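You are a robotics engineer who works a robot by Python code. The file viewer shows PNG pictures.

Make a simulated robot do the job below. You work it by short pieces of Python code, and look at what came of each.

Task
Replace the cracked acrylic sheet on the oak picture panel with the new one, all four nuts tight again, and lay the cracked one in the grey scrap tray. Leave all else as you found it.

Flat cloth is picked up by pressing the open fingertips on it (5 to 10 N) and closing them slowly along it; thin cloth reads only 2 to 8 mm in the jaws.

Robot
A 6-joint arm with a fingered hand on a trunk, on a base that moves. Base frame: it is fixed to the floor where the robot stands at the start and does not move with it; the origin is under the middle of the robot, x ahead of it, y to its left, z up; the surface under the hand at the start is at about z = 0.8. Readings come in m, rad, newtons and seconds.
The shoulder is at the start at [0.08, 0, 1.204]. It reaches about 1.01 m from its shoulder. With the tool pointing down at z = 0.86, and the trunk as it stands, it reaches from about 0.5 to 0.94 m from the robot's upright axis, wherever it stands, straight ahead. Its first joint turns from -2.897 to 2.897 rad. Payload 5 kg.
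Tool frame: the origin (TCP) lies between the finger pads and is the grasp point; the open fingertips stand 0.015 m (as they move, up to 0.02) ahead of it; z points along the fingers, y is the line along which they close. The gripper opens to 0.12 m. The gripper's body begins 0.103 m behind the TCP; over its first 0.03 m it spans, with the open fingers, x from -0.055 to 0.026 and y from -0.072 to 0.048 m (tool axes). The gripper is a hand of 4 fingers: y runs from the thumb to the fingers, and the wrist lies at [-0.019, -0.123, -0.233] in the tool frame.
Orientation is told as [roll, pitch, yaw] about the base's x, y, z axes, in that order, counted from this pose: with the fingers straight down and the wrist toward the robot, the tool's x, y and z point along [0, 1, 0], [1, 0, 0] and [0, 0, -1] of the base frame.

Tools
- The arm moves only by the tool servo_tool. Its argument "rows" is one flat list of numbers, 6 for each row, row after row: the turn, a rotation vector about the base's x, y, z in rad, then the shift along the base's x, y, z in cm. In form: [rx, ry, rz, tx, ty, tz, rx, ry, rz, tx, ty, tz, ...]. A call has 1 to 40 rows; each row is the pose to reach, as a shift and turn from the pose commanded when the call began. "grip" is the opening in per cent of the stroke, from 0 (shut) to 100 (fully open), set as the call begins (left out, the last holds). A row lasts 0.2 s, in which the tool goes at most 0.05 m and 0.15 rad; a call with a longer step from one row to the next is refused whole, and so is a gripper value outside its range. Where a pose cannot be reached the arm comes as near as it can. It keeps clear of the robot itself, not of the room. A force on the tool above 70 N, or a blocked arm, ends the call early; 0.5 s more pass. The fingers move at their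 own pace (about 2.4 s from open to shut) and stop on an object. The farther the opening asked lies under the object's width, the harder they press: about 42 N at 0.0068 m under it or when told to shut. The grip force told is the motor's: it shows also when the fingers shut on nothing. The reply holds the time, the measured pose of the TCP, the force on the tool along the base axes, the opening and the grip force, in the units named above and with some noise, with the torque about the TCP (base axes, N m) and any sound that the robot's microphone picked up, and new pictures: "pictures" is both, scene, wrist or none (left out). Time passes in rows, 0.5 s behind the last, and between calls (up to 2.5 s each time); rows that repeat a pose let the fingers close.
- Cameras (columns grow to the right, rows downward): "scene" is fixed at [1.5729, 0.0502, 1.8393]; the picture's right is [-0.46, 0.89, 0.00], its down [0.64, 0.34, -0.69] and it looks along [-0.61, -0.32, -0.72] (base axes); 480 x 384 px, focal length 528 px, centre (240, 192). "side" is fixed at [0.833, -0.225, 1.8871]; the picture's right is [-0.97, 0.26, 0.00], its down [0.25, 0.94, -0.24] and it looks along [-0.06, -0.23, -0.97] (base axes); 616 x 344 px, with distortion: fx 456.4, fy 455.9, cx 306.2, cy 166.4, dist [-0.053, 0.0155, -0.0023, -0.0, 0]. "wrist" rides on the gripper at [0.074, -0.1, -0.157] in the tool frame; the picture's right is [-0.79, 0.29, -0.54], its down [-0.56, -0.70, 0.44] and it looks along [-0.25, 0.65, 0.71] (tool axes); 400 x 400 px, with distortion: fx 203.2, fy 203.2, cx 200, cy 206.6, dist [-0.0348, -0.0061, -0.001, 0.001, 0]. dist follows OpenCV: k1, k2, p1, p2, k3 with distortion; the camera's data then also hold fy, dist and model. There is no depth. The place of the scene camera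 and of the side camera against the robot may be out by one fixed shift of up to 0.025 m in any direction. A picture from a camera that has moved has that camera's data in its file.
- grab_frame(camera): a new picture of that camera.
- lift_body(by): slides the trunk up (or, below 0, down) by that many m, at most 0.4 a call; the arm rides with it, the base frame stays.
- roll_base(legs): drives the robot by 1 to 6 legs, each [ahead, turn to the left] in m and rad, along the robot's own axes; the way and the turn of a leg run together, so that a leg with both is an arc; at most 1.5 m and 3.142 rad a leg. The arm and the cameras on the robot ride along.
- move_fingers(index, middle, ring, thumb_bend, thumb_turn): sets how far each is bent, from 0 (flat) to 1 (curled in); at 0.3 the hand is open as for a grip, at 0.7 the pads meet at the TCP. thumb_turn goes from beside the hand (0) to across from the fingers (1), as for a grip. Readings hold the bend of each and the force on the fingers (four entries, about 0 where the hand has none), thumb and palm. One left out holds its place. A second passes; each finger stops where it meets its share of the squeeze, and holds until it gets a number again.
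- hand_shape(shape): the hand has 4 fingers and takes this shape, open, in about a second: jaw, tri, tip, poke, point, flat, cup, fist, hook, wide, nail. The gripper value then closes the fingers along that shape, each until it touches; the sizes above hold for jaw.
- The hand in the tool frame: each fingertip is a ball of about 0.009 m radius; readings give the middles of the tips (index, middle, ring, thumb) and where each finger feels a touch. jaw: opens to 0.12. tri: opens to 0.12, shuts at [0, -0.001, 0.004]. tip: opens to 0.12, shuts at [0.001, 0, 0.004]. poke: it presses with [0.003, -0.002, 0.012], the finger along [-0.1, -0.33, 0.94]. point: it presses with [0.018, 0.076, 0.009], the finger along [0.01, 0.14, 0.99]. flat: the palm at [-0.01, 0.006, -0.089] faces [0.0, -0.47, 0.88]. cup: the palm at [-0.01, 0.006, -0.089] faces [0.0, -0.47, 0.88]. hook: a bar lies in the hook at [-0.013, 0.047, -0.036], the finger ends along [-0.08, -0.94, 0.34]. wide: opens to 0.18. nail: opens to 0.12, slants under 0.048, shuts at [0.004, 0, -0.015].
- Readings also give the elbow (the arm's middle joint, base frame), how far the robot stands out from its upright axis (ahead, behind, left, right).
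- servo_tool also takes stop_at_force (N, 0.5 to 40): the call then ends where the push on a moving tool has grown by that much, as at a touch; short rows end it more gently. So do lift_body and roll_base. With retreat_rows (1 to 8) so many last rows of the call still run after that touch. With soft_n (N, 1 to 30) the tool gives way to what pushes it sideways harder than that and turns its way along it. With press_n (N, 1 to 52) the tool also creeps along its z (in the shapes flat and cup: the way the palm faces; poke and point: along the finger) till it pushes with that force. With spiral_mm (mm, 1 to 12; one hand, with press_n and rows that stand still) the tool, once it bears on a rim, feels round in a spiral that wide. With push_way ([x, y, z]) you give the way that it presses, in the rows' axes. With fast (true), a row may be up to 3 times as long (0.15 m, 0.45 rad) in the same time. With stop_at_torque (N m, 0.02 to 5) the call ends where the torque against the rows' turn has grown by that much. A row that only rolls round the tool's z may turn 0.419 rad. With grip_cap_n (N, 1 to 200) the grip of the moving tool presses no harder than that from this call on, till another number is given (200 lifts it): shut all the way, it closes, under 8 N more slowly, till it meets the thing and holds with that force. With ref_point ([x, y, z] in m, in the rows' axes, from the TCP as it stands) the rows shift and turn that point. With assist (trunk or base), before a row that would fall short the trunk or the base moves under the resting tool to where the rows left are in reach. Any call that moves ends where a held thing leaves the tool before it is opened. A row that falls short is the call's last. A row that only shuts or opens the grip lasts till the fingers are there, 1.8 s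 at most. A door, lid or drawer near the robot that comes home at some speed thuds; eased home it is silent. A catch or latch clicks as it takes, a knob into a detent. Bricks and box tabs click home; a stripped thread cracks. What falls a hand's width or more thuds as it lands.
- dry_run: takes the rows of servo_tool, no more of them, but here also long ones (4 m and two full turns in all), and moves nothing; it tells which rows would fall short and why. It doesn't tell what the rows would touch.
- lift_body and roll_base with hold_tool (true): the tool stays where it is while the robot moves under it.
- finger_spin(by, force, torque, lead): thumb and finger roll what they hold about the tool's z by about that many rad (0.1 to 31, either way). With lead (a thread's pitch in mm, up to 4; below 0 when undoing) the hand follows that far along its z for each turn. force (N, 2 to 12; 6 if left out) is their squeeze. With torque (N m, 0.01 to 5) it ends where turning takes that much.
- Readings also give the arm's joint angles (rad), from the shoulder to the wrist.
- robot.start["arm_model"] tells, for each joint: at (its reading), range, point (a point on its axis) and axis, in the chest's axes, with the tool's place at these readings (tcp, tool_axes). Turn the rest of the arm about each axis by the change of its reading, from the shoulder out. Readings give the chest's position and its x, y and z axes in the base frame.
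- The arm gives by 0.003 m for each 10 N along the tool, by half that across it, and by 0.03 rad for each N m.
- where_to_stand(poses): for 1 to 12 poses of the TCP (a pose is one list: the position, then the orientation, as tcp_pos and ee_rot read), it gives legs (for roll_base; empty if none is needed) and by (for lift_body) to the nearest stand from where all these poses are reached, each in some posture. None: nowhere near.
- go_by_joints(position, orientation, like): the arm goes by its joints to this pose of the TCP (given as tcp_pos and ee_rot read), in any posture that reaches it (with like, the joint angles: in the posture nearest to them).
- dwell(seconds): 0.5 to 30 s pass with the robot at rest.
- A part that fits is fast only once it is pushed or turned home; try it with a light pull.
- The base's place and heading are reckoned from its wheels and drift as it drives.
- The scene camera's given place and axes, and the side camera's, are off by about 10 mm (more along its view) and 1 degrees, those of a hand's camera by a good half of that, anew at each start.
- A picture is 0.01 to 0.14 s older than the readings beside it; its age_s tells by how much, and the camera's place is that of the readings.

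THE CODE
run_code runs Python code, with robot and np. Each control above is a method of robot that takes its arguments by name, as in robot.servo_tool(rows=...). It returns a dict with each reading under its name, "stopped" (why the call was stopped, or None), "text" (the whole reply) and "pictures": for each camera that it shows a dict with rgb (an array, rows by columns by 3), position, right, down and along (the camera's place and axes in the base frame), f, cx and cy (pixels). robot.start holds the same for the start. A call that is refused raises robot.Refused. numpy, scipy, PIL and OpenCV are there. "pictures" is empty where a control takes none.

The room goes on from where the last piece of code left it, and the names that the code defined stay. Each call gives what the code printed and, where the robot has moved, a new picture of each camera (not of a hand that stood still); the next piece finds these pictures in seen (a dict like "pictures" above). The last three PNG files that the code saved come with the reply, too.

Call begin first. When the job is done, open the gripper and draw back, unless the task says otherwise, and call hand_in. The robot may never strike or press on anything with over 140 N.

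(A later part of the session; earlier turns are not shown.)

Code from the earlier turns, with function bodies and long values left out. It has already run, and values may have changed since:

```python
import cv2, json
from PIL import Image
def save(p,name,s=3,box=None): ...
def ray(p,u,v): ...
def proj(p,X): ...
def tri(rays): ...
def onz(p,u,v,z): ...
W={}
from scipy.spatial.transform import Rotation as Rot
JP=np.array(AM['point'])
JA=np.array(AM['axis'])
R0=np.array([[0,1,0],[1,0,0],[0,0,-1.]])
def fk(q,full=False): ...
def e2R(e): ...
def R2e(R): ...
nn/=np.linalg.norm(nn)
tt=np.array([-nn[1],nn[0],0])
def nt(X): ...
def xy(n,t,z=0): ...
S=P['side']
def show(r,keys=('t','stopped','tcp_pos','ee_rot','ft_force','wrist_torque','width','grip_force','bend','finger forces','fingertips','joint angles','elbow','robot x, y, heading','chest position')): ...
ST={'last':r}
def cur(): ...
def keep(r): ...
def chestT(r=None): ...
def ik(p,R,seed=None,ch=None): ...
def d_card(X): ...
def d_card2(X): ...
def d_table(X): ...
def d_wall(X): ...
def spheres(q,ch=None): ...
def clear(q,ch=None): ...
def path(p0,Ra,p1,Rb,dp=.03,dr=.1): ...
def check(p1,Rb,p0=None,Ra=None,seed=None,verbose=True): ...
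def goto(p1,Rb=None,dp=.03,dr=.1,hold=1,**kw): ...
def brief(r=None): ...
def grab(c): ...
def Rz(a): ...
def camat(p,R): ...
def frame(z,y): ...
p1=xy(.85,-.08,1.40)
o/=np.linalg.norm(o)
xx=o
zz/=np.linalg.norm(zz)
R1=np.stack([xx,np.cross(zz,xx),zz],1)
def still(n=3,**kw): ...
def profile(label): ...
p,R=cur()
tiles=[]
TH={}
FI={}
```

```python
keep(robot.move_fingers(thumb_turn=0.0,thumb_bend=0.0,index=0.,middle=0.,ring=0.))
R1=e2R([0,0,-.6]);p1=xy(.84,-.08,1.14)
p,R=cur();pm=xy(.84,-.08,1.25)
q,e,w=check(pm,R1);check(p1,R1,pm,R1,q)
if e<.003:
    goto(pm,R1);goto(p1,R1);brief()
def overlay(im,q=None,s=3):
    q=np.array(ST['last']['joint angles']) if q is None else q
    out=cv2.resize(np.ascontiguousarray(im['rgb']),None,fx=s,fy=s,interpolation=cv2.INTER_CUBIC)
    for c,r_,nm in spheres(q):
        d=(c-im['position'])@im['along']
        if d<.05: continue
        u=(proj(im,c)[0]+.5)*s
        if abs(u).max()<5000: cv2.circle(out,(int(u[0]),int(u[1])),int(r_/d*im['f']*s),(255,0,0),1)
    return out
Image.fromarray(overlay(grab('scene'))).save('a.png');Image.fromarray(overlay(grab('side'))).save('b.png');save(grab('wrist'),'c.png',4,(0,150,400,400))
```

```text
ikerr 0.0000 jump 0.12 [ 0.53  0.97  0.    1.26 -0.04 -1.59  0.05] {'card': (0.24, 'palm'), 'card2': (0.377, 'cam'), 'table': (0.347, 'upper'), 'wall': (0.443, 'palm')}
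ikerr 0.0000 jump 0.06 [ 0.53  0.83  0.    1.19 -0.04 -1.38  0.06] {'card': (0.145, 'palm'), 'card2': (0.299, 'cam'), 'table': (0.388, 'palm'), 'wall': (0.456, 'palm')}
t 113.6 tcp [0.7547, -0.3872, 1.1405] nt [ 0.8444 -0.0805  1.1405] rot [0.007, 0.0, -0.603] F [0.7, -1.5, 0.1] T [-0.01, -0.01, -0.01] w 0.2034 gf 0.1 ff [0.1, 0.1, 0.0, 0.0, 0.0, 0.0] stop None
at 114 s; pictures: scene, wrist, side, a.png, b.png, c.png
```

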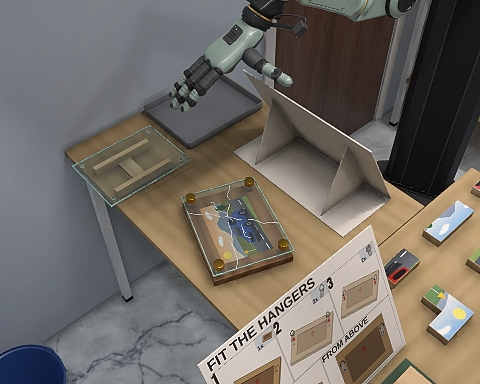

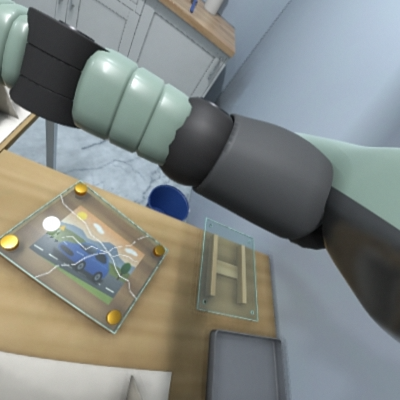

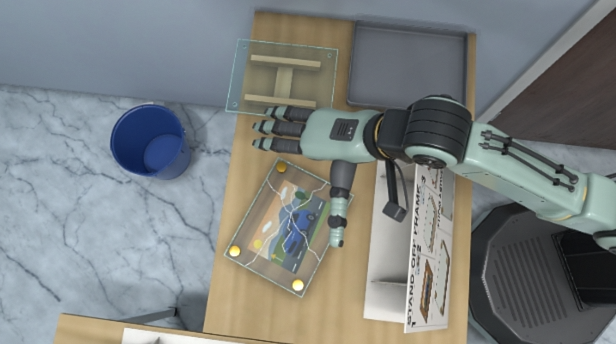

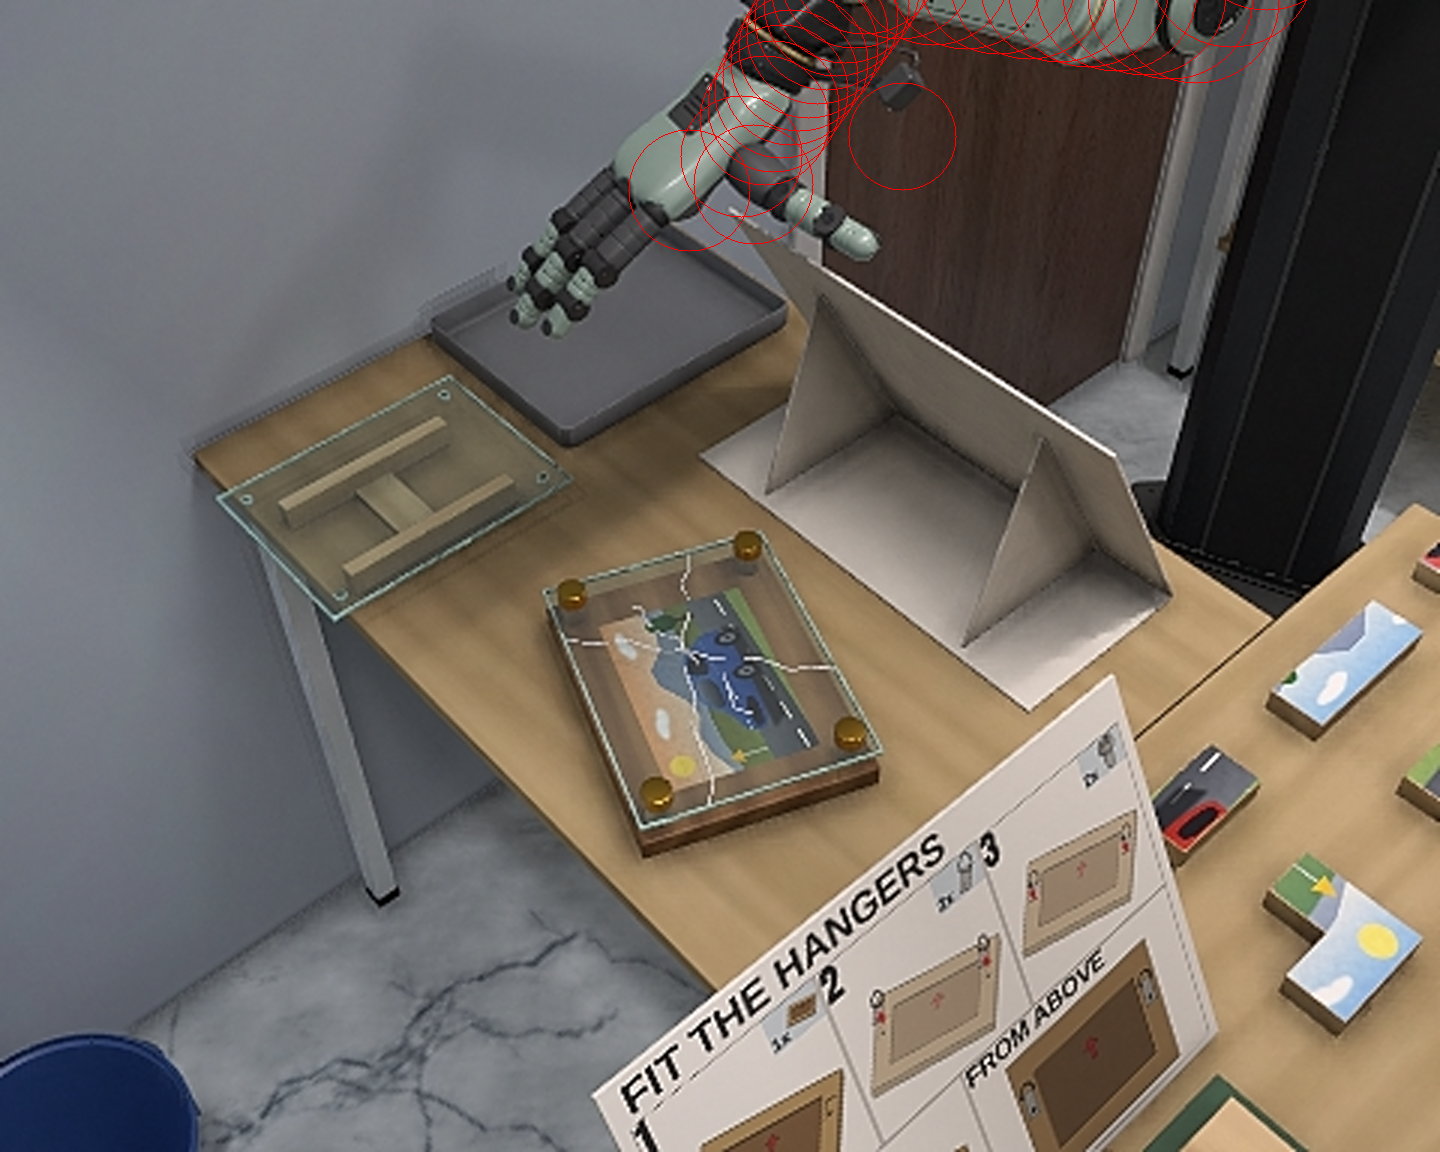

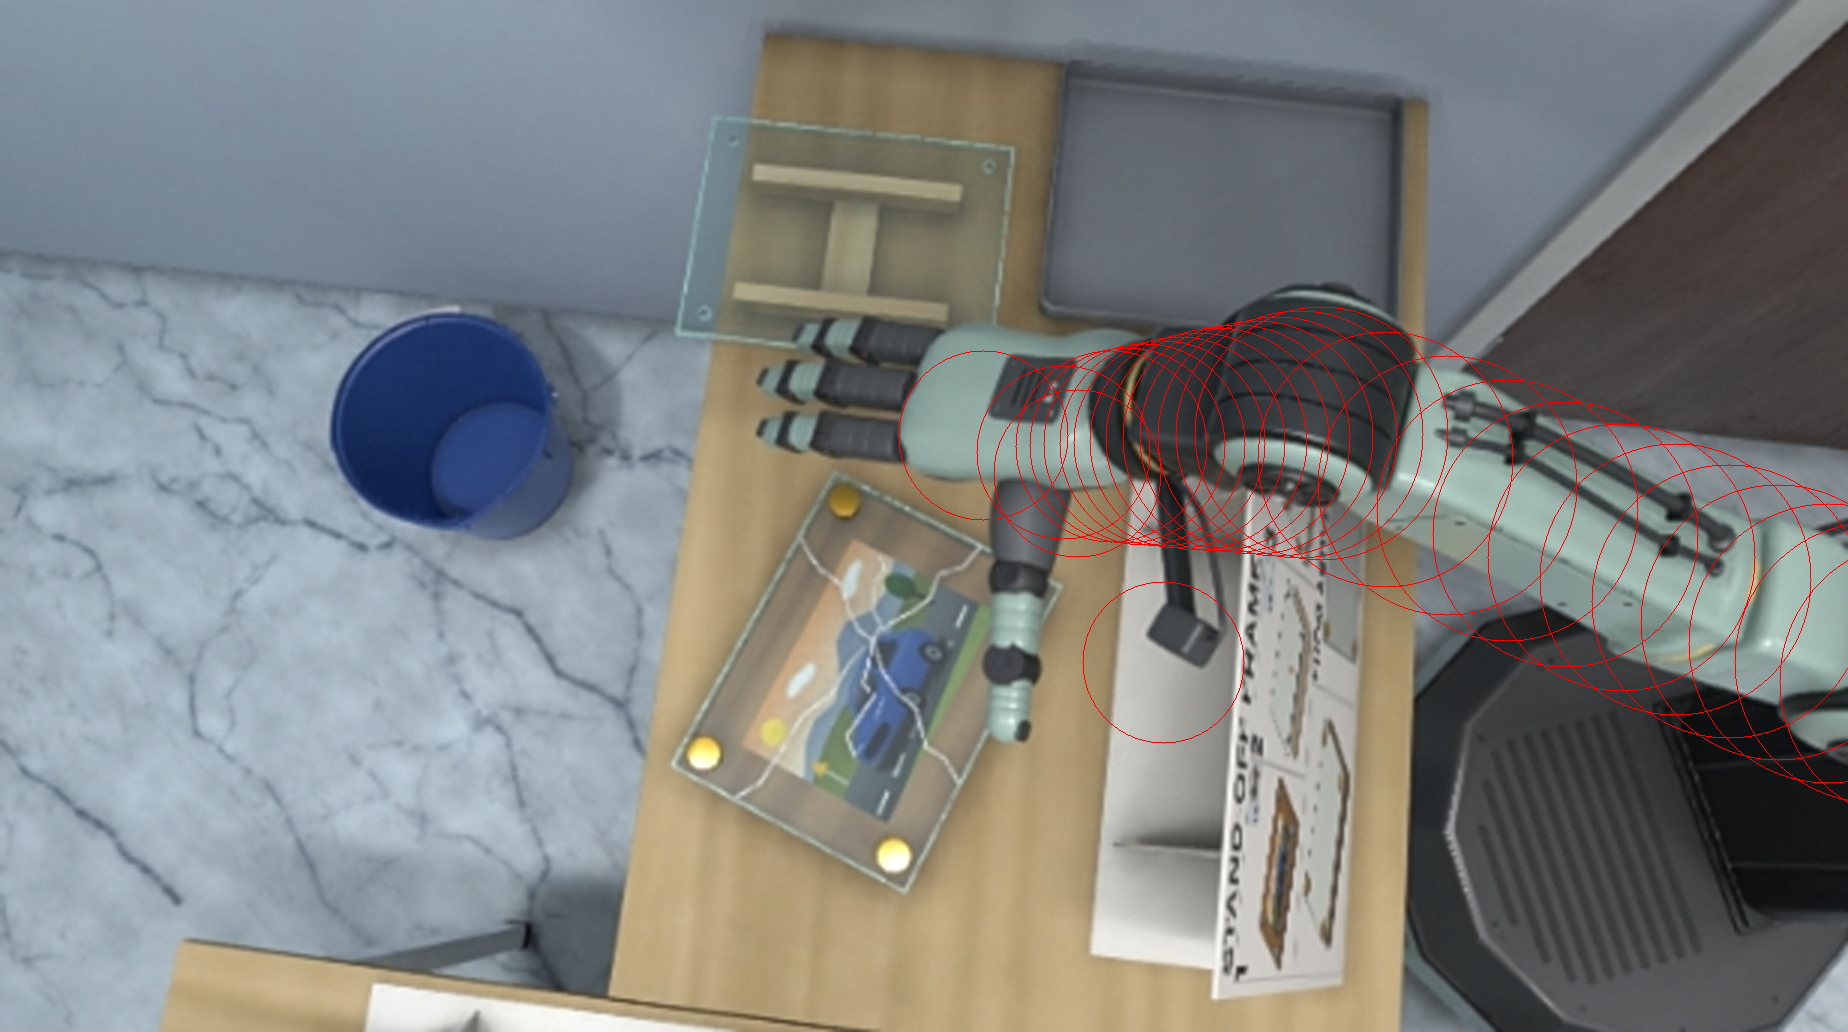

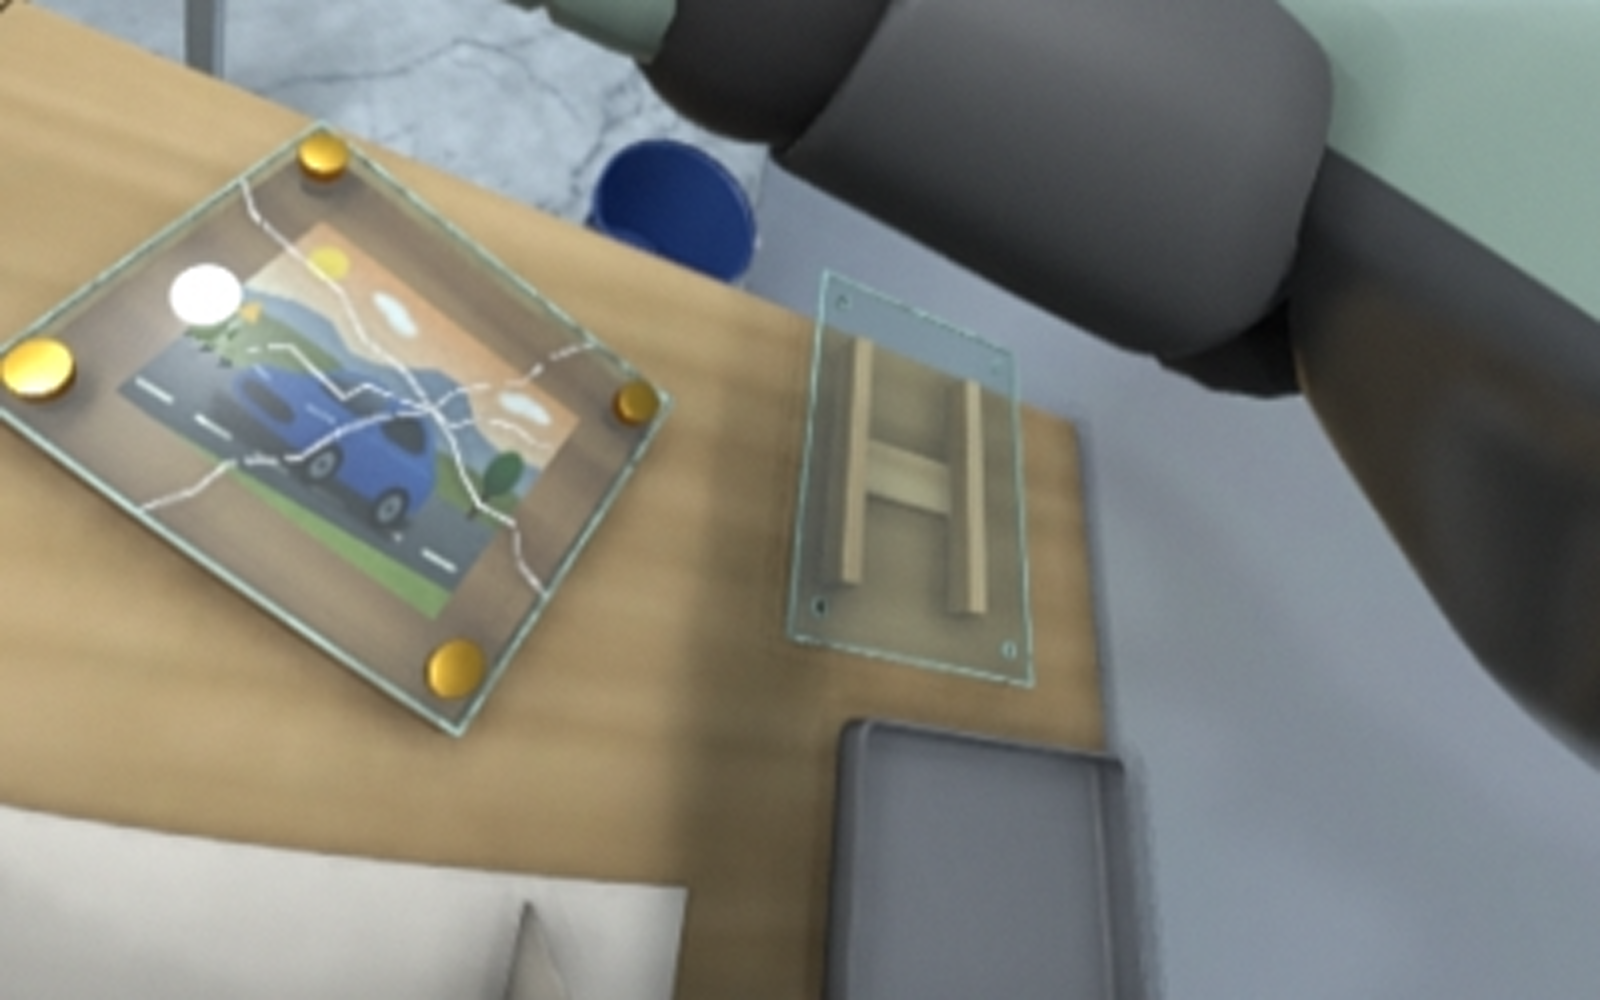

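```python
VIEWS=[]
def snap(tag=None,fixed=False):
    r=keep(robot.dwell(seconds=.6));v={'tag':tag,'r':{k:x for k,x in r.items() if k!='pictures'},'wrist':grab('wrist')}
    if fixed: v['scene']=grab('scene');v['side']=grab('side')
    VIEWS.append(v);return v
snap('v0',True)
cands=[(.86,.03,1.15,0,.15,-.1),(.84,.10,1.15,.0,.0,-.7),(.84,-.1,1.15,0,.15,.5),(.82,-.28,1.12,0,.2,.2),(.80,-.33,1.08,0,.1,-.4),(.80,-.2,1.2,0,.25,-.5),(.78,-.36,1.10,0,.0,.9)]
tg=np.array([W[k] for k in ['A','B','C','D','h1','h2','h3','h4']])
p,R=cur();q=None
for c in cands:
    p1=xy(*c[:3]);R1=e2R(c[3:]);q,e,w=check(p1,R1,p,R,q);p,R=p1,R1;print(proj(camat(p1,R1),tg).round().astype(int).tolist())
```

```text
ikerr 0.0000 jump 0.09 [ 0.44  1.05  0.    0.82  0.16 -1.4  -0.33] {'card': (0.154, 'palm'), 'card2': (0.246, 'palm'), 'table': (0.391, 'palm'), 'wall': (0.474, 'palm')}
[[210, 297], [152, 338], [112, 238], [174, 216], [293, 328], [267, 404], [228, 366], [262, 294]]
ikerr 0.0000 jump 0.11 [ 0.24  0.84  0.    1.2  -0.27 -1.46  0.41] {'card': (0.153, 'palm'), 'card2': (0.185, 'palm'), 'table': (0.398, 'palm'), 'wall': (0.546, 'upper')}
[[220, 263], [203, 321], [120, 272], [155, 219], [277, 244], [289, 304], [256, 299], [247, 235]]
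ikerr 0.0084 jump 0.24 [ 0.66  1.34  0.    0.21  0.46 -1.34 -1.22] {'card': (0.154, 'palm'), 'card2': (0.199, 'palm'), 'table': (0.399, 'palm'), 'wall': (0.369, 'fore')}
[[182, 282], [112, 271], [136, 179], [191, 200], [252, 394], [174, 450], [158, 366], [235, 328]]
ikerr 0.0342 jump 0.03 [ 0.86  1.31  0.    0.21  0.4  -1.23 -1.14] {'card': (0.133, 'palm'), 'card2': (0.365, 'palm'), 'table': (0.379, 'palm'), 'wall': (0.23, 'fore')}
[[164, 189], [90, 184], [90, 97], [156, 113], [252, 276], [192, 328], [160, 262], [225, 226]]
ikerr 0.0290 jump 0.08 [ 0.92  1.24  0.    0.21  0.31 -0.98 -0.63] {'card': (0.117, 'palm'), 'card2': (0.508, 'palm'), 'table': (0.332, 'palm'), 'wall': (0.199, 'fore')}
[[96, 164], [4, 202], [-66, 99], [29, 81], [225, 203], [201, 275], [138, 238], [178, 171]]
ikerr 0.0000 jump 0.32 [ 0.73  1.1   0.    0.9   0.09 -1.61 -0.21] {'card': (0.12, 'palm'), 'card2': (0.451, 'cam'), 'table': (0.352, 'palm'), 'wall': (0.221, 'fore')}
[[143, 199], [91, 242], [17, 169], [82, 136], [240, 211], [224, 272], [178, 251], [202, 188]]
ikerr 0.0936 jump 0.25 [ 1.02  1.28  0.    0.21  0.6  -1.51 -1.94] {'card': (0.108, 'palm'), 'card2': (0.463, 'cam'), 'table': (0.366, 'palm'), 'wall': (0.136, 'fore')}
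[[207, 216], [161, 178], [193, 140], [227, 172], [246, 355], [159, 353], [171, 266], [241, 284]]
at 114 s; pictures: scene, wrist, side
```

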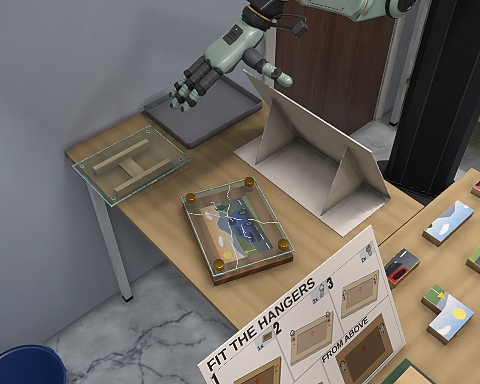

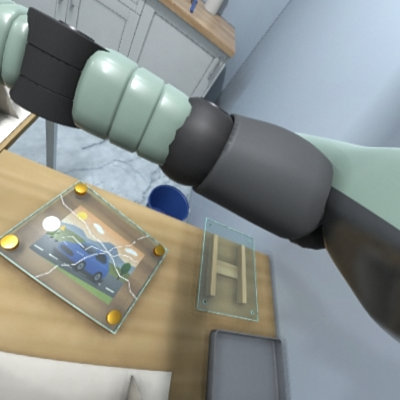

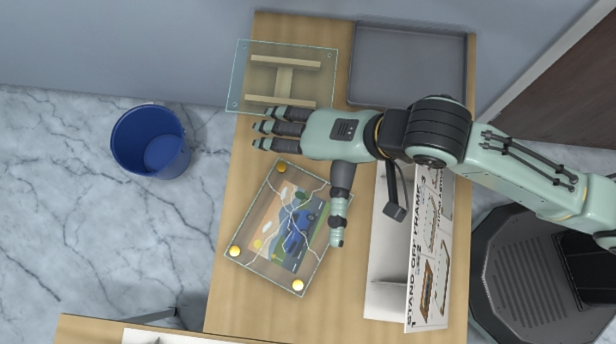

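```python
FOREOFF=JP[4]-0.1086*JA[4]/np.linalg.norm(JA[4])
def spheres(q,ch=None):
    cp,cR=ch if ch is not None else chestT()
    p,R,J,Rs=fk(q,True);fo=Rs[3][0]@FOREOFF+Rs[3][1]
    J=J@cR.T+cp;p=cR@p+cp;R=cR@R;fo=cR@fo+cp
    L=[]
    for a,b,ra,rb,nm in [(J[1],J[3],.06,.055,'upper'),(fo,J[5],.045,.037,'fore'),(J[5],p+R@[-.019,-.06,-.15],.046,.037,'wrist')]:
        for s in np.linspace(0,1,18): L.append((a+(b-a)*s,ra+(rb-ra)*s,nm))
    L.append((p+R@[.078,-.107,-.165],.025,'cam'))
    for c in [[-.015,-.03,-.115],[-.015,0.01,-.095],[0,-.035,-.08],[-.015,.035,-.06]]: L.append((p+R@np.array(c),.035,'palm'))
    return L
WR=np.array([-.0193,-.1229,-.233])
L1=np.hypot(.3177,.2575);L2=np.linalg.norm(JP[5]-JP[3])
def quick(sh,p,R):
    w=p+R@WR;d=w-sh;h=np.hypot(d[0],d[1]);u=np.array([d[0],d[1],0])/h;D=np.linalg.norm(d)
    if D>L1+L2-.004: return None
    sl=np.arctan2(-d[2],h);aw=np.arccos((D*D+L2*L2-L1*L1)/(2*D*L2));fs=sl-aw-0.1135
    f=u*np.cos(fs)-np.array([0,0,np.sin(fs)]);a7=R@[0,.6018,.7986]
    j6=np.arccos(f@a7)
    if j6>1.98 : return None
    s=np.linspace(0,1,25)[:,None];X=np.vstack([w-f*.34*s,w+a7*.1*s,p+R@[.078,-.107,-.165],w[None]]);r=np.r_[.037+.008*s[:,0],.046-.009*s[:,0],.025,.046]
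    return min((d_card(X)-r).min(),(d_card2(X)-r).min(),(d_wall(X)-r).min()),D,j6
h0=np.arctan2(nn[1],nn[0])
import itertools
def table(p,tb,Rf,yaws,nbs,zs=1.555):
    print('   yaw:',' '.join('%4d'%y for y in yaws))
    for nb in nbs:
        row=[]
        for y in yaws:
            best=None
            for z in [zs,zs-.03,zs-.06,zs-.1,zs-.15]:
                o=quick(xy(nb+.08,tb,z),p,Rz(h0+np.radians(y))@Rf)
                if o and (best is None or o[0]>best): best=o[0]
            row.append('   .' if best is None else '%4d'%(best*1000))
        print('  %.2f '%nb,' '.join(row))
for k in 'ABCD':
    p=W[k].copy();p[2]=.85;p+=tt*.012;print(k);table(p,-.17,R0,range(-180,180,20),np.arange(.08,.45,.04))
```

```text
A
   yaw: -180 -160 -140 -120 -100  -80  -60  -40  -20    0   20   40   60   80  100  120  140  160
  0.08     .    .    .    .    .    .    .    .  -19  -22    .    .    .    .    .    .    .    .
  0.12     .    .    .    .    .    .    .    2  -18    8   -8  -13    .    .    .    .    .    .
  0.16     .    .    .    .    .    .    1   -1    2    0   14  -12  -10    .    .    .    .    .
  0.20     .    .    .    .    .   14   31   18    1    0    9   13   -8    1    .    .    .    .
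  0.24     .    .    .    .   33   11   24   -1  -11  -12   -5   12   23    1   11    .    .    .
  0.28     .    .    .   45   25   40    3  -12  -19  -20  -15   -3   22   39    9    5    .    .
  0.32     .    .   33   35   61   13   -9  -20  -24  -25  -22  -14    2   36   54    7    .    .
  0.36     .   79   88   76   26   -1  -16  -24  -27  -27  -26  -21   -9   12   50   57   56    .
  0.40    79   60   75   35    6  -11  -22  -26  -29  -28  -28  -25  -17   -2   20   55  100   73
  0.44    75   61   36   13   -6  -18  -25  -26  -28  -28  -28  -26  -22  -13    2   24   50   70
B
   yaw: -180 -160 -140 -120 -100  -80  -60  -40  -20    0   20   40   60   80  100  120  140  160
  0.08     .    .    .    .    .  -23  -23  -39  -44  -44  -41  -26  -25  -16    .    .    .    .
  0.12     .    .    .   -3  -13  -11  -23  -39  -44  -44  -41  -29  -25  -15   -7    .    .    .
  0.16     .    .    .   -6    6  -12  -27  -39  -44  -44  -41  -31  -25  -15   15   -3  -11    .
  0.20     .   15    .   20    3  -19  -29  -39  -44  -44  -41  -32  -27  -15   10   24   -9   15
  0.24    20   12   21   17   -8  -24  -31  -39  -44  -44  -41  -32  -29  -21   -5   20   21   52
  0.28    50   41   21    0  -17  -27  -32  -39  -44  -44  -41  -33  -31  -26  -15    0   20   40
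  0.32    18   14    3  -10  -22  -30  -33  -39  -44  -44  -41  -33  -32  -28  -22  -11    1   13
  0.36     .    .    .    .  -24  -30  -33  -39  -44  -44  -41  -32  -32  -30  -26  -18  -10   -2
  0.40     .    .    .    .  -27  -30  -33  -39  -44  -44  -41  -32  -31  -30  -28  -22  -17    .
  0.44     .    .    .    .  -28  -30  -31  -39  -44  -44  -41  -31  -29  -29  -28  -24  -22    .
C
   yaw: -180 -160 -140 -120 -100  -80  -60  -40  -20    0   20   40   60   80  100  120  140  160
  0.08     .    .    .    .    .    .    .    .  -22  -32  -33  -24    .    .    .    .    .    .
  0.12     .    .    .    .    .    .    .  -19  -21  -16  -14  -21  -27    .    .    .    .    .
  0.16     .    .    .    .    .    .    .  -18  -19  -17   -1   -4    4  -25    .    .    .    .
  0.20     .    .    .    .    .    .  -22  -18   -7  -15  -14   -3   25   15  -18    .    .    .
  0.24     .    .    .    .    .  -28  -22  -18  -15  -20  -20  -14    2   42   34   -8    .    .
  0.28     .    .    .    .  -35  -28  -22  -18  -21  -24  -23  -20  -10   12   25   -2   -6    .
  0.32    32    .    .    .  -35  -28  -22  -18  -24  -27  -27  -23  -17   -2   26   41    2  -16
  0.36    34    .   -5    .  -35  -28  -22  -18  -26  -28  -29  -27  -22  -12    6   42   53   62
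  0.40    40   28   -5  -27  -35  -28  -22  -21  -27  -30  -29  -29  -24  -19   -5   17   54   53
  0.44    69   28   -5  -27  -35  -28  -22  -23  -28  -30  -30  -28  -27  -23  -14    1   26   59
D
   yaw: -180 -160 -140 -120 -100  -80  -60  -40  -20    0   20   40   60   80  100  120  140  160
  0.08     .    .    .    .    .    .    .    .    .    .    .    .    .    .    .    .    .    .
  0.12     .    .    .    .    .    .    .    .    .    .    .    .    .    .    .    .    .    .
  0.16     .    .    .    .    .    .    .    .    .    .    .    .    .    .    .    .    .    .
  0.20     .    .    .    .    .    .    .    .    4  -21  -19    .    .    .    .    .    .    .
  0.24     .    .    .    .    .    .    .   -2    5   29   32   10    3    .    .    .    .    .
  0.28     .    .    .    .    .    .   16    4   46   21   23   51    5   11    .    .    .    .
  0.32     .    .    .    .    .    .   21   37   42   24   25   45   49   12   39    .    .    .
  0.36     .    .    .    .    .   27   28   37   18    6    5   17   47   62   35    .    .    .
  0.40     .    .    .    .   18   27   34   25    3   -6   -6    0   19   59   86   68   91    .
  0.44     .    .    .    .   21   27   34    9   -6  -13  -14  -10    1   27   80  114   92   99
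at 114 s; pictures: none, as the robot has not moved
```

```python
def sup(a,th):
    a=np.array(a,float);a[2]=0;a/=np.linalg.norm(a);th=np.radians(th)
    return frame(a*np.cos(th)-np.array([0,0,np.sin(th)]),-a*np.sin(th)-np.array([0,0,np.cos(th)]))
off=tt*.012
def edge(k1,k2,cen):
    m=(W[k1]+W[k2])/2+off;e=W[k2]-W[k1];e[2]=0;a=np.array([-e[1],e[0],0]);a/=np.linalg.norm(a)
    if a@(cen-m)<0:a=-a
    m=m+a*.015;m[2]=.85
    return m,a
pc=sum(W[k] for k in 'ABCD')/4;nc=sum(W[k] for k in ['n1','n2','n3','n4'])/4;tc=sum(W[k] for k in ['t1','t2','t3','t4'])/4
E={'AB':edge('oA','oB',pc),'BC':edge('oB','oC',pc),'CD':edge('oC','oD',pc),'DA':edge('oD','oA',pc),'newnear':edge('n2','n3',nc),'newleft':edge('n3','n4',nc),'traynear':edge('t2','t3',tc),'trayfar':edge('t4','t1',tc),'trayleft':edge('t3','t4',tc)}
nss=np.arange(.08,.53,.04)
for th in [25]:
  for k,(m,a) in E.items():
    print(k,th,nt(m),' ns:',' '.join('%4d'%(x*100) for x in nss))
    for ts in [-.33,-.25,-.17,-.1]:
        row=[]
        for ns in nss:
            best=None
            for z in np.arange(1.555,1.2,-.02):
                o=quick(xy(ns,ts,z),m,sup(a,th))
                if o and (best is None or o[0]>best): best=o[0]
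            row.append('   .' if best is None else '%4d'%(best*1000))
        print(' '*30,'ts %.2f '%ts,' '.join(row))
```

```text
AB 25 [ 0.8688 -0.112   0.85  ]  ns:    8   12   15   20   24   27   31   36   40   43   47   51
                               ts -0.33   -20  -19  -18  -14    0  -12  -14  -12  -10   -8   -5   -2
                               ts -0.25   -32  -32  -24  -26  -10  -26  -32  -33  -33  -33  -33  -33
                               ts -0.17   -39  -39  -35  -24   -5  -25  -34  -39  -39  -39  -38  -37
                               ts -0.10   -39  -39  -36  -27  -11  -19  -29  -33  -34  -36  -38  -40
BC 25 [0.8307 0.0251 0.85  ]  ns:    8   12   15   20   24   27   31   36   40   43   47   51
                               ts -0.33     .  -43  -43  -43  -43  -43  -43  -43  -43  -43  -43  -43
                               ts -0.25   -43  -43  -43  -43  -43  -43  -43  -43  -43  -43  -43  -43
                               ts -0.17   -43  -43  -43  -43  -43  -43  -43  -43  -43  -43  -43  -43
                               ts -0.10   -43  -43  -43  -43  -43  -43  -43  -43  -43  -43  -43  -43
CD 25 [0.9478 0.1016 0.85  ]  ns:    8   12   15   20   24   27   31   36   40   43   47   51
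                               ts -0.33     .    .    .    .    .    .    .    .    .    .    .    .
                               ts -0.25     .    .    .    .    .    .    .    .    .    .    .  -29
                               ts -0.17     .    .    .    .    .    .    .    .    .  -29  -29  -29
                               ts -0.10     .    .    .    .    .    .    .    .  -29  -29  -29  -29
DA 25 [ 0.9858 -0.0354  0.85  ]  ns:    8   12   15   20   24   27   31   36   40   43   47   51
                               ts -0.33     .    .    .    .    .    .    .    .    .   71   87   92
                               ts -0.25     .    .    .    .    .    .    .    .    .   64   82   94
                               ts -0.17     .    .    .    .    .    .    .    .    .   65   79   96
                               ts -0.10     .    .    .    .    .    .    .    .    .   61   74   91
newnear 25 [ 0.8604 -0.3671  0.85  ]  ns:    8   12   15   20   24   27   31   36   40   43   47   51
                               ts -0.33    57   57   57   57   57   57   57   57   57   57   57   57
                               ts -0.25    57   57   57   57   56   55   53   52   50   47   43   38
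                               ts -0.17    52   52   52   50   48   45   42   38   34   29   23   14
                               ts -0.10    45   46   44   45   40   37   32   27   22   15    8    0
newleft 25 [ 0.9727 -0.2826  0.85  ]  ns:    8   12   15   20   24   27   31   36   40   43   47   51
                               ts -0.33     .    .    .    .    .    .  -27   -1   19   60   74   34
                               ts -0.25     .    .    .    .    .  -44  -21   19   48   53   40   13
                               ts -0.17     .    .    .    .    .  -44  -16   30   24   70   27    4
                               ts -0.10     .    .    .    .    .  -44  -19   26   60   67   25    3
traynear 25 [ 0.5399 -0.4326  0.85  ]  ns:    8   12   15   20   24   27   31   36   40   43   47   51
                               ts -0.33    59   59   59   59   59   59   59   59   59   59   43   16
                               ts -0.25    59   59   59   59   59   59   59   59   59   59   59   49
                               ts -0.17    59   59   59   59   59   59   59   59   59   59   59   59
                               ts -0.10    59   59   59   59   59   59   59   59   59   59   59   59
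trayfar 25 [ 0.7941 -0.4371  0.85  ]  ns:    8   12   15   20   24   27   31   36   40   43   47   51
                               ts -0.33     .    .    .    .    .   92   92   92   92   92   92   88
                               ts -0.25     .    .    .    .    .    .   81   84   92   92   72   49
                               ts -0.17     .    .    .    .    .    .   32   33   42   74   89   45
                               ts -0.10     .    .    .    .    .    .    .    0   -1   22   77   56
trayleft 25 [ 0.6669 -0.3346  0.85  ]  ns:    8   12   15   20   24   27   31   36   40   43   47   51
                               ts -0.33   -44  -44  -44  -44  -44  -44  -44  -44  -44  -44  -44  -44
                               ts -0.25   -44  -44  -44  -44  -44  -44  -44  -44  -44  -44  -44  -44
                               ts -0.17   -44  -44  -44  -44  -44  -44  -44  -44  -44  -44  -44  -44
                               ts -0.10   -44  -44  -44  -44  -44  -44  -44  -44  -44  -44  -44  -44
at 114 s; pictures: none, as the robot has not moved
```

```python
p1=xy(.74,-.10,1.27);R1=e2R([0,-.1,h0])
q,e,w=check(p1,R1)
goto(p1,R1);brief()
tgt=xy(.14,-.165);b=np.array(ST['last']['robot x, y, heading']);d=tgt[:2]-b[:2];a=np.arctan2(d[1],d[0])
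legs=[[0,float(a-b[2])],[float(np.linalg.norm(d)),0],[0,float(h0-a)]];print(legs)
r=keep(robot.roll_base(legs=legs,hold_tool=True));print(r['text'])
```

```text
ikerr 0.0000 jump 0.12 [ 0.66  0.77  0.    1.75  0.19 -1.78 -0.17] {'card': (0.158, 'palm'), 'card2': (0.335, 'cam'), 'table': (0.372, 'fore'), 'wall': (0.43, 'wrist')}
t 116.2 tcp [0.6486, -0.3644, 1.2698] nt [ 0.7374 -0.0985  1.2698] rot [-0.001, -0.097, -0.381] F [0.8, 0.5, -0.4] T [0.01, -0.02, 0.01] w 0.2035 gf 0.1 ff [0.0, 0.0, 0.0, 0.1, 0.0, 0.0] stop None
[[0, -1.2469310684889006], [0.21778243447670587, 0], [0, 0.8669102984544541]]
t: 130.8
tcp_pos: [0.6644, -0.3447, 1.2684]
ee_rot: [-0.005, -0.098, -0.341]
ft_force: [0.0, 0.8, -0.4]
wrist_torque: [-0.03, 0.03, 0.04]
width: 0.2035
grip_force: 0.0
shape: fingers
bend: [0.0, 0.0, 0.0, 0.02, 0.0]
finger forces: [0.0, 0.0, 0.1, 0.0, 0.0, 0.1]
fingertips: [[0.0144, 0.1148, -0.0292], [-0.0135, 0.1279, -0.0227], [-0.042, 0.1175, -0.0295], [0.1287, -0.0547, -0.1073]]
joint angles: [-1.082, 0.614, 0.0, 2.117, -0.147, -1.993, 0.079]
elbow: [0.3502, -0.2892, 1.1915]
trunk travel left (down, up): [-0.783, 0.057]
robot x, y, heading: [0.0644, -0.1746, -1.231]
stands out: [0.482, 0.296, 0.622, 0.338]
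chest position: [0.0615, -0.1754, 1.5037]
chest axes: [[0.3343, -0.9425, -0.0001], [0.9425, 0.3343, -0.0001], [0.0002, -0.0001, 1.0]]
cut short: leg 2
at 131 s; pictures: scene, wrist, side
```

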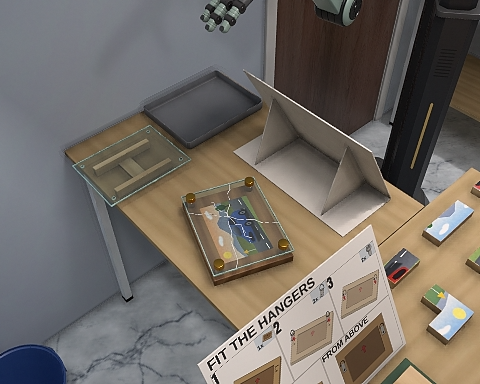

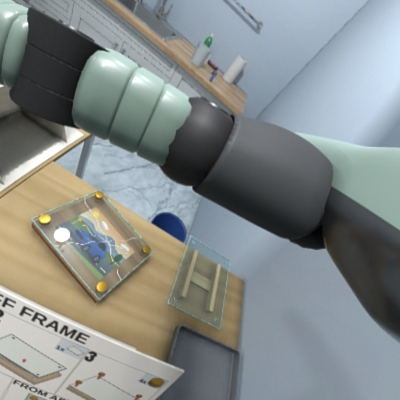

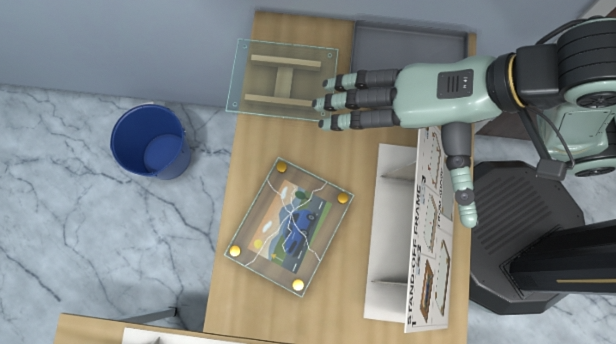

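```python
b=np.array(ST['last']['robot x, y, heading'])
r=keep(robot.roll_base(legs=[[0.035,0],[0,float(h0-b[2])]]));b=r['robot x, y, heading'];print(r['stopped'],b,nt([b[0],b[1],0]));brief()
r=keep(robot.lift_body(by=.05));brief();print(r['trunk travel left (down, up)'],r['joint angles'])
```

```text
None [0.075, -0.2053, -0.414] [ 0.1456 -0.163   0.    ]
t 134.4 tcp [0.6111, 0.1139, 1.2695] nt [0.5256 0.3319 1.2695] rot [-0.005, -0.099, 0.474] F [1.5, 0.0, 0.0] T [0.02, 0.02, 0.0] w 0.2035 gf 0.0 ff [0.1, 0.0, 0.1, 0.0, 0.0, 0.0] stop None
t 135.6 tcp [0.6111, 0.114, 1.3183] nt [0.5255 0.332  1.3183] rot [-0.004, -0.1, 0.473] F [-0.5, -0.3, 0.2] T [0.01, -0.02, 0.01] w 0.2036 gf 0.0 ff [0.1, 0.0, 0.0, 0.1, 0.0, 0.0] stop None
[-0.833, 0.007] [-1.082, 0.618, 0.0, 2.117, -0.148, -1.997, 0.079]
at 136 s; pictures: scene, wrist, side
```

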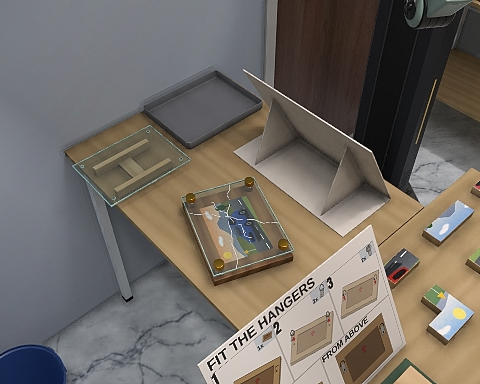

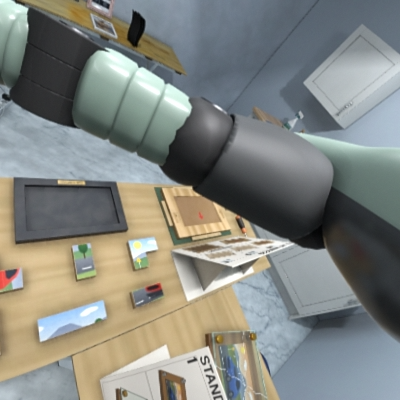

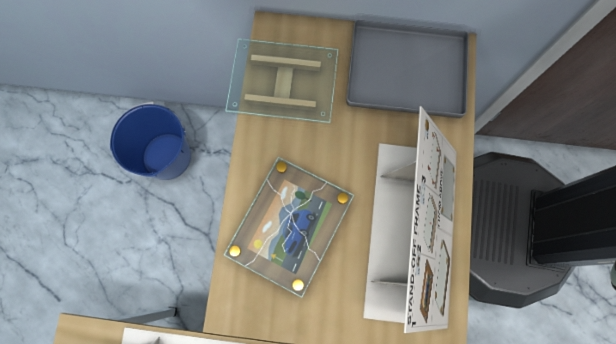

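```python
S=seen['side'];save(S,'a.png',6,(450,130,616,330))
for nm,(u,v),z in [('base right',(490,152),.25),('base left',(520,308),.25),('col front R',(533,195),.27),('col front L',(531,262),.27)]:
    print(nm,nt(onz(S,u,v,z)))
p1=xy(.85,-.10,1.25);R1=e2R([0,-.05,h0])
q,e,w=check(p1,R1)
if e<.003: goto(p1,R1);brief()
```

```text
base right [ 0.225  -0.4423  0.25  ]
base left [0.1054 0.1134 0.25  ]
col front R [ 0.0711 -0.2904  0.27  ]
col front L [ 0.0776 -0.048   0.27  ]
ikerr 0.0060 jump 0.06 [-0.13  0.58  0.    1.91 -0.06 -1.79  0.06] {'card': (0.169, 'fore'), 'card2': (0.283, 'palm'), 'table': (0.35, 'fore'), 'wall': (0.368, 'upper')}
at 136 s; pictures: a.png
```

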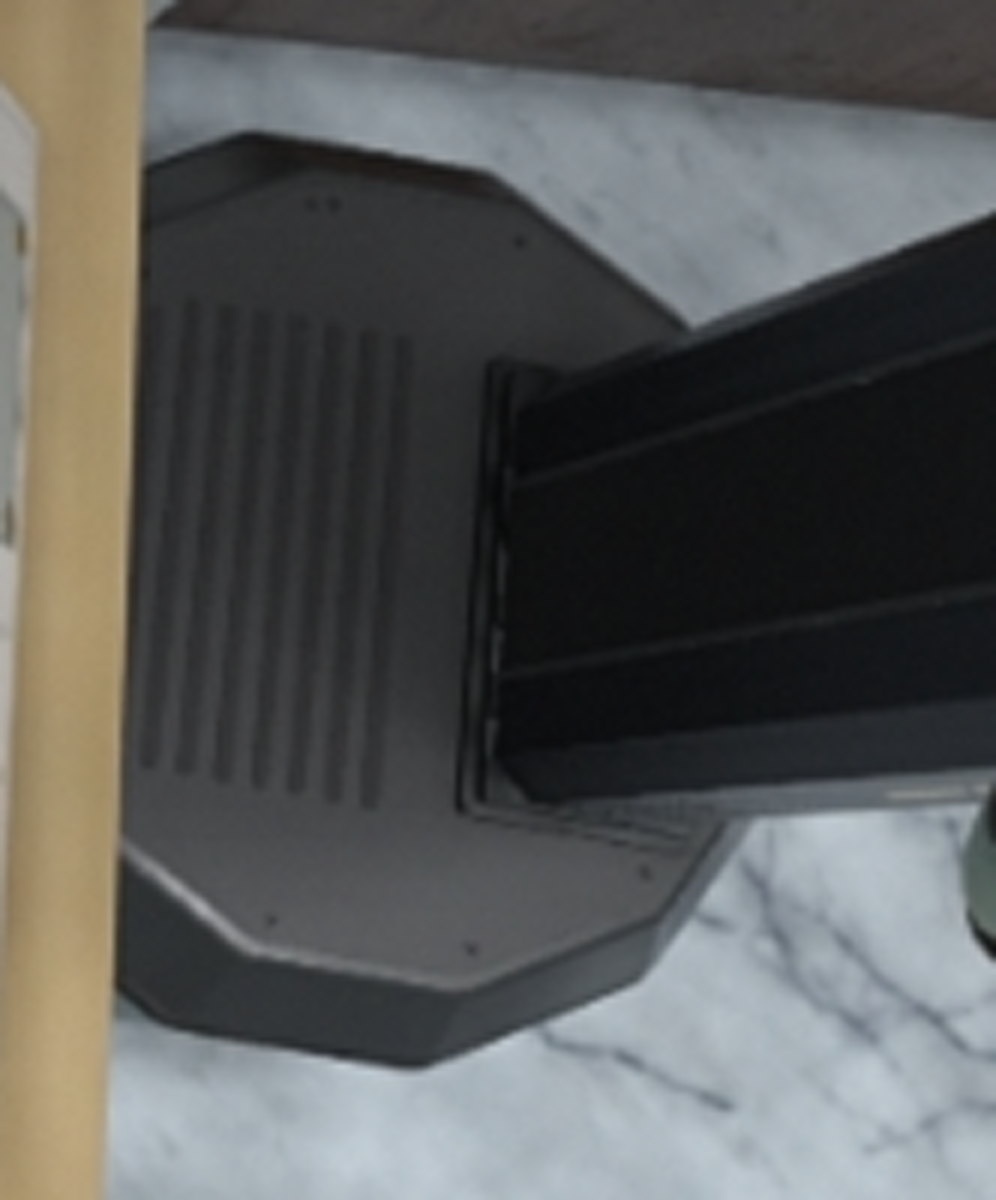

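```python
p1=xy(.80,-.10,1.25);R1=e2R([0,-.2,h0])
q,e,w=check(p1,R1)
if e<.004:
    goto(p1,R1);brief()
    b=np.array(ST['last']['robot x, y, heading'])
    r=keep(robot.roll_base(legs=[[0.0,float(h0-b[2])],[0.135,0]]));b=r['robot x, y, heading'];print(r['stopped'],b,nt([b[0],b[1],0]));brief();print(r['chest position'])
```

```text
ikerr 0.0022 jump 0.06 [-0.15  0.4   0.    2.17 -0.09 -1.72  0.06] {'card': (0.2, 'fore'), 'card2': (0.298, 'palm'), 'table': (0.325, 'fore'), 'wall': (0.368, 'upper')}
t 139.8 tcp [0.7061, -0.3897, 1.2526] nt [ 0.8002 -0.1008  1.2526] rot [-0.003, -0.195, -0.373] F [-0.4, -0.4, 0.8] T [-0.03, 0.0, 0.02] w 0.2036 gf 0.0 ff [0.1, 0.0, 0.1, 0.1, 0.0, 0.0] stop None
None [0.2042, -0.2622, -0.378] [ 0.2867 -0.168   0.    ]
t 142.0 tcp [0.843, -0.4188, 1.2506] nt [ 0.9381 -0.0772  1.2506] rot [-0.003, -0.194, -0.334] F [-0.2, -0.1, -0.3] T [0.02, 0.0, 0.01] w 0.2036 gf 0.1 ff [0.1, 0.0, 0.0, 0.1, 0.0, 0.0] stop None
[0.2031, -0.2608, 1.5521]
at 142 s; pictures: scene, wrist, side
```

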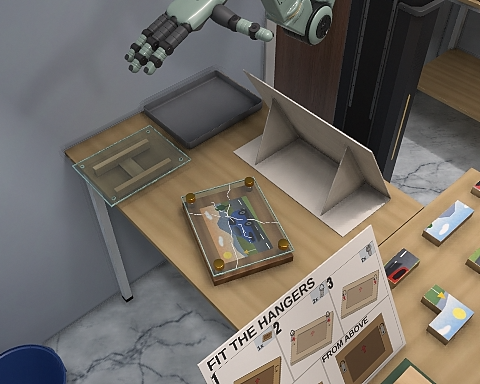

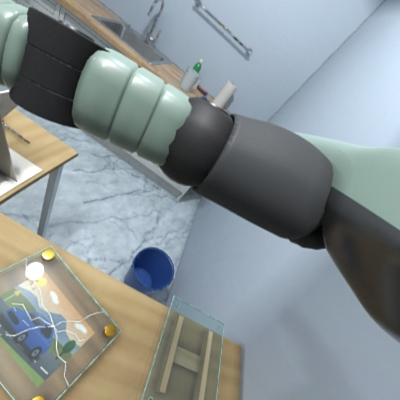

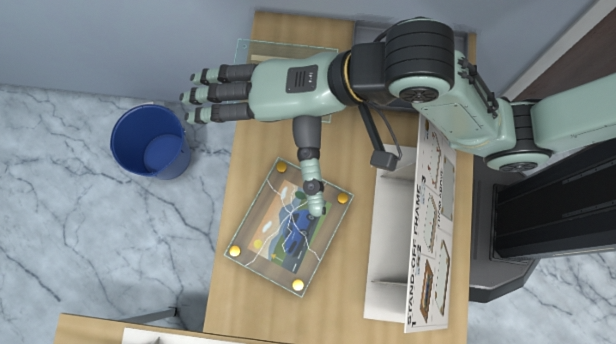

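```python
def spheres(q,ch=None):
    cp,cR=ch if ch is not None else chestT()
    p,R,J,Rs=fk(q,True);fo=Rs[3][0]@FOREOFF+Rs[3][1]
    J=J@cR.T+cp;p=cR@p+cp;R=cR@R;fo=cR@fo+cp
    L=[]
    for a,b,ra,rb,nm in [(J[1],J[3],.06,.055,'upper'),(fo,J[5],.045,.037,'fore'),(J[5],p+R@[-.019,-.06,-.15],.046,.037,'wrist')]:
        for s in np.linspace(0,1,18): L.append((a+(b-a)*s,ra+(rb-ra)*s,nm))
    L.append((p+R@[.078,-.107,-.165],.025,'cam'))
    for c in [[-.015,-.03,-.115],[-.015,0.01,-.095],[0,-.035,-.08],[-.015,.035,-.06]]: L.append((p+R@np.array(c),.035,'palm'))
    for f in ST['last']['fingertips']: L.append((p+R@np.array(f),.011,'tip'))
    return L
def free_px(uv,m=12):
    uv=np.atleast_2d(uv);lim=np.interp(uv[:,0],[0,80,195,310,330,400],[105,128,192,250,250,340])
    return (uv[:,1]>lim+m)&(uv[:,1]<400-m)&(uv[:,0]>m)&(uv[:,0]<400-m)
def RY(yaw,pit=0,rol=0): return Rz(h0+np.radians(yaw))@e2R([np.radians(rol),np.radians(pit),0])
tgN=np.array([W[k]+off for k in 'ABCD']);tgH=np.array([W[k]+off for k in ['h1','h2','h3','h4']])
rng=np.random.default_rng(0)
sh=chestT()[0]+chestT()[1]@[.08,0,0]
def findview(tg,yaw,zr,cen,n=1500,minc=.06):
    best=None
    for i in range(n):
        p1=np.array([cen[0],cen[1],0])+np.r_[rng.uniform(-.2,.2,2),rng.uniform(*zr)];R1=RY(yaw+rng.uniform(-8,8),rng.uniform(-15,35),rng.uniform(-20,20))
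        o=quick(sh,p1,R1)
        if not o or o[0]<minc or o[2]>1.9 or o[1]>.735: continue
        c=camat(p1,R1)
        if ((tg-c['position'])@c['along']).min()<.08: continue
        if free_px(proj(c,tg),20).all():
            s=np.linalg.norm(tg-c['position'],axis=1).mean()
            if best is None or s<best[0]: best=(s,p1,R1)
    return best
PLAN=[]
for tg,cen,yaws in [(tgN,pc,[0,45,90,135]),(tgH,nc,[60,0,-60]),(tgN,pc,[-45,-90,-135])]:
    for y in yaws:
        b=findview(tg,y,(.98,1.15),cen,4000)
        if b: PLAN.append(b[1:]);print(y,round(b[0],3),nt(b[1]),R2e(b[2]).round(2))
        else: print(y,None)
```

```text
0 0.341 [ 0.8692 -0.0493  0.9837] [ 0.13 -0.1  -0.39]
45 0.33 [0.9396 0.033  0.9889] [-0.24  0.25  0.47]
90 0.32 [0.9822 0.0996 1.0208] [-0.25 -0.02  1.32]
135 0.322 [0.901  0.0034 0.9839] [-0.24  0.1   1.84]
60 0.36 [ 0.9494 -0.3791  0.987 ] [-0.21  0.04  0.55]
0 0.363 [ 0.9562 -0.3857  0.9801] [ 0.32  0.03 -0.5 ]
-60 0.369 [ 0.9251 -0.3955  0.991 ] [ 0.18  0.15 -1.54]
-45 0.335 [ 0.9322 -0.0478  0.9908] [ 0.    0.19 -1.25]
-90 0.367 [ 0.9369 -0.0842  1.0032] [-0.08  0.48 -1.81]
-135 0.4 [ 0.9814 -0.0972  1.0057] [-0.27  0.46 -2.61]
at 142 s; pictures: none, as the robot has not moved
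```

```python
def yawof(R): 
    # yaw of the wrist direction, in table frame
    a=-(R@WR);return np.degrees(np.arctan2(a@tt,a@nn))
def route(wps,minc=.025,maxe=.002,verbose=False,tablec=.0):
    p,R=cur();q=None;ok=True;wmin={}
    for p1,R1 in wps:
        q,e,w=check(p1,R1,p,R,q,verbose=verbose);p,R=p1,R1
        for k,v in w.items():
            if k not in wmin or v[0]<wmin[k][0]: wmin[k]=v
        if e>maxe: ok=False;wmin['ik']=(round(e,4),'')
    for k,v in wmin.items():
        if k!='ik' and v[0]<(tablec if k=='table' else minc): ok=False
    return ok,wmin,q
def transit(p1,R1,zs=(0,1.05,1.1,1.15,1.2),minc=.03,via=None,go=True,tablec=.0,**kw):
    p,R=cur()
    for z in zs:
        if z==0:
            if min(p[2],p1[2])<.95: continue
            wps=(via or [])+[(p1,R1)]
        else:
            a=p.copy();a[2]=max(z,p[2]);b=np.array(p1).copy();b[2]=max(z,p1[2])
            wps=[(a,R)]+[(np.r_[v[0][:2],max(z,v[0][2])],v[1]) for v in (via or [])]+[(b,R1),(p1,R1)]
        ok,w,q=route(wps,minc,tablec=tablec)
        if ok: break
    if not ok: print('NO ROUTE',w);return None
    if not go: print('route z',z,w,q.round(2));return wps
    for a,b in wps:
        pp,RR=cur()
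        if np.linalg.norm(a-pp)<.002 and Rot.from_matrix(b@RR.T).magnitude()<.01: continue
        r=goto(a,b,**kw)
        if r['stopped']: return None
    return ST['last']
VIEWS.clear()
for i,(p1,R1) in enumerate(PLAN):
    r=transit(p1,R1)
    if r is None: print('skip',i);continue
    v=snap('c%d'%i,True);print(i,nt(r['tcp_pos']),r['ft_force'],r['chest position'],r['joint angles'])
ims=[v['wrist']['rgb'] for v in VIEWS];ims+=[ims[0]*0]*(-len(ims)%4)
Image.fromarray(np.vstack([np.hstack(ims[i:i+4]) for i in range(0,len(ims),4)])).save('a.png')
```

```text
0 [ 0.8655 -0.0499  0.9851] [-0.5, 0.9, 0.7] [0.2015, -0.2583, 1.5523] [-0.188, -0.033, 0.0, 1.881, -0.045, -1.093, 0.25]
1 [0.9414 0.0344 0.9884] [-0.8, 0.8, 0.6] [0.2019, -0.2586, 1.5518] [-0.332, 0.421, 0.0, 1.401, 0.028, -1.377, -0.625]
NO ROUTE {'card': (0.07, 'fore'), 'card2': (0.022, 'tip'), 'table': (0.197, 'tip'), 'wall': (0.369, 'upper')}
skip 2
3 [0.9015 0.003  0.9851] [0.2, -0.5, 0.2] [0.2017, -0.2578, 1.5506] [-0.115, 0.508, 0.0, 1.208, 0.597, -1.799, -2.087]
4 [ 0.9498 -0.378   0.9862] [0.0, 0.3, 0.0] [0.2016, -0.2574, 1.5506] [0.527, 0.503, 0.0, 1.21, 0.583, -1.454, -1.52]
5 [ 0.9539 -0.3863  0.9815] [-0.1, -0.6, 0.0] [0.2013, -0.2579, 1.5506] [0.572, 0.447, 0.0, 1.23, 0.527, -1.236, -0.398]
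6 [ 0.9263 -0.3971  0.9897] [0.2, -0.5, 0.9] [0.2013, -0.2578, 1.5506] [0.361, 0.319, 0.0, 1.522, -0.246, -1.377, 0.867]
7 [ 0.9299 -0.0478  0.9891] [-0.4, 0.3, -0.5] [0.2012, -0.2579, 1.5506] [-0.312, 0.393, 0.0, 1.438, -0.421, -1.646, 1.114]
8 [ 0.937  -0.0842  1.0054] [0.0, 0.4, 0.3] [0.2016, -0.2583, 1.5505] [-0.138, 0.529, 0.0, 1.3, -0.168, -1.888, 1.489]
9 [ 0.9795 -0.0962  1.0047] [0.4, 0.0, -0.6] [0.2013, -0.2575, 1.5506] [-0.073, 0.805, 0.0, 0.784, -0.007, -1.89, 2.157]
at 172 s; pictures: scene, wrist, side, a.png
```

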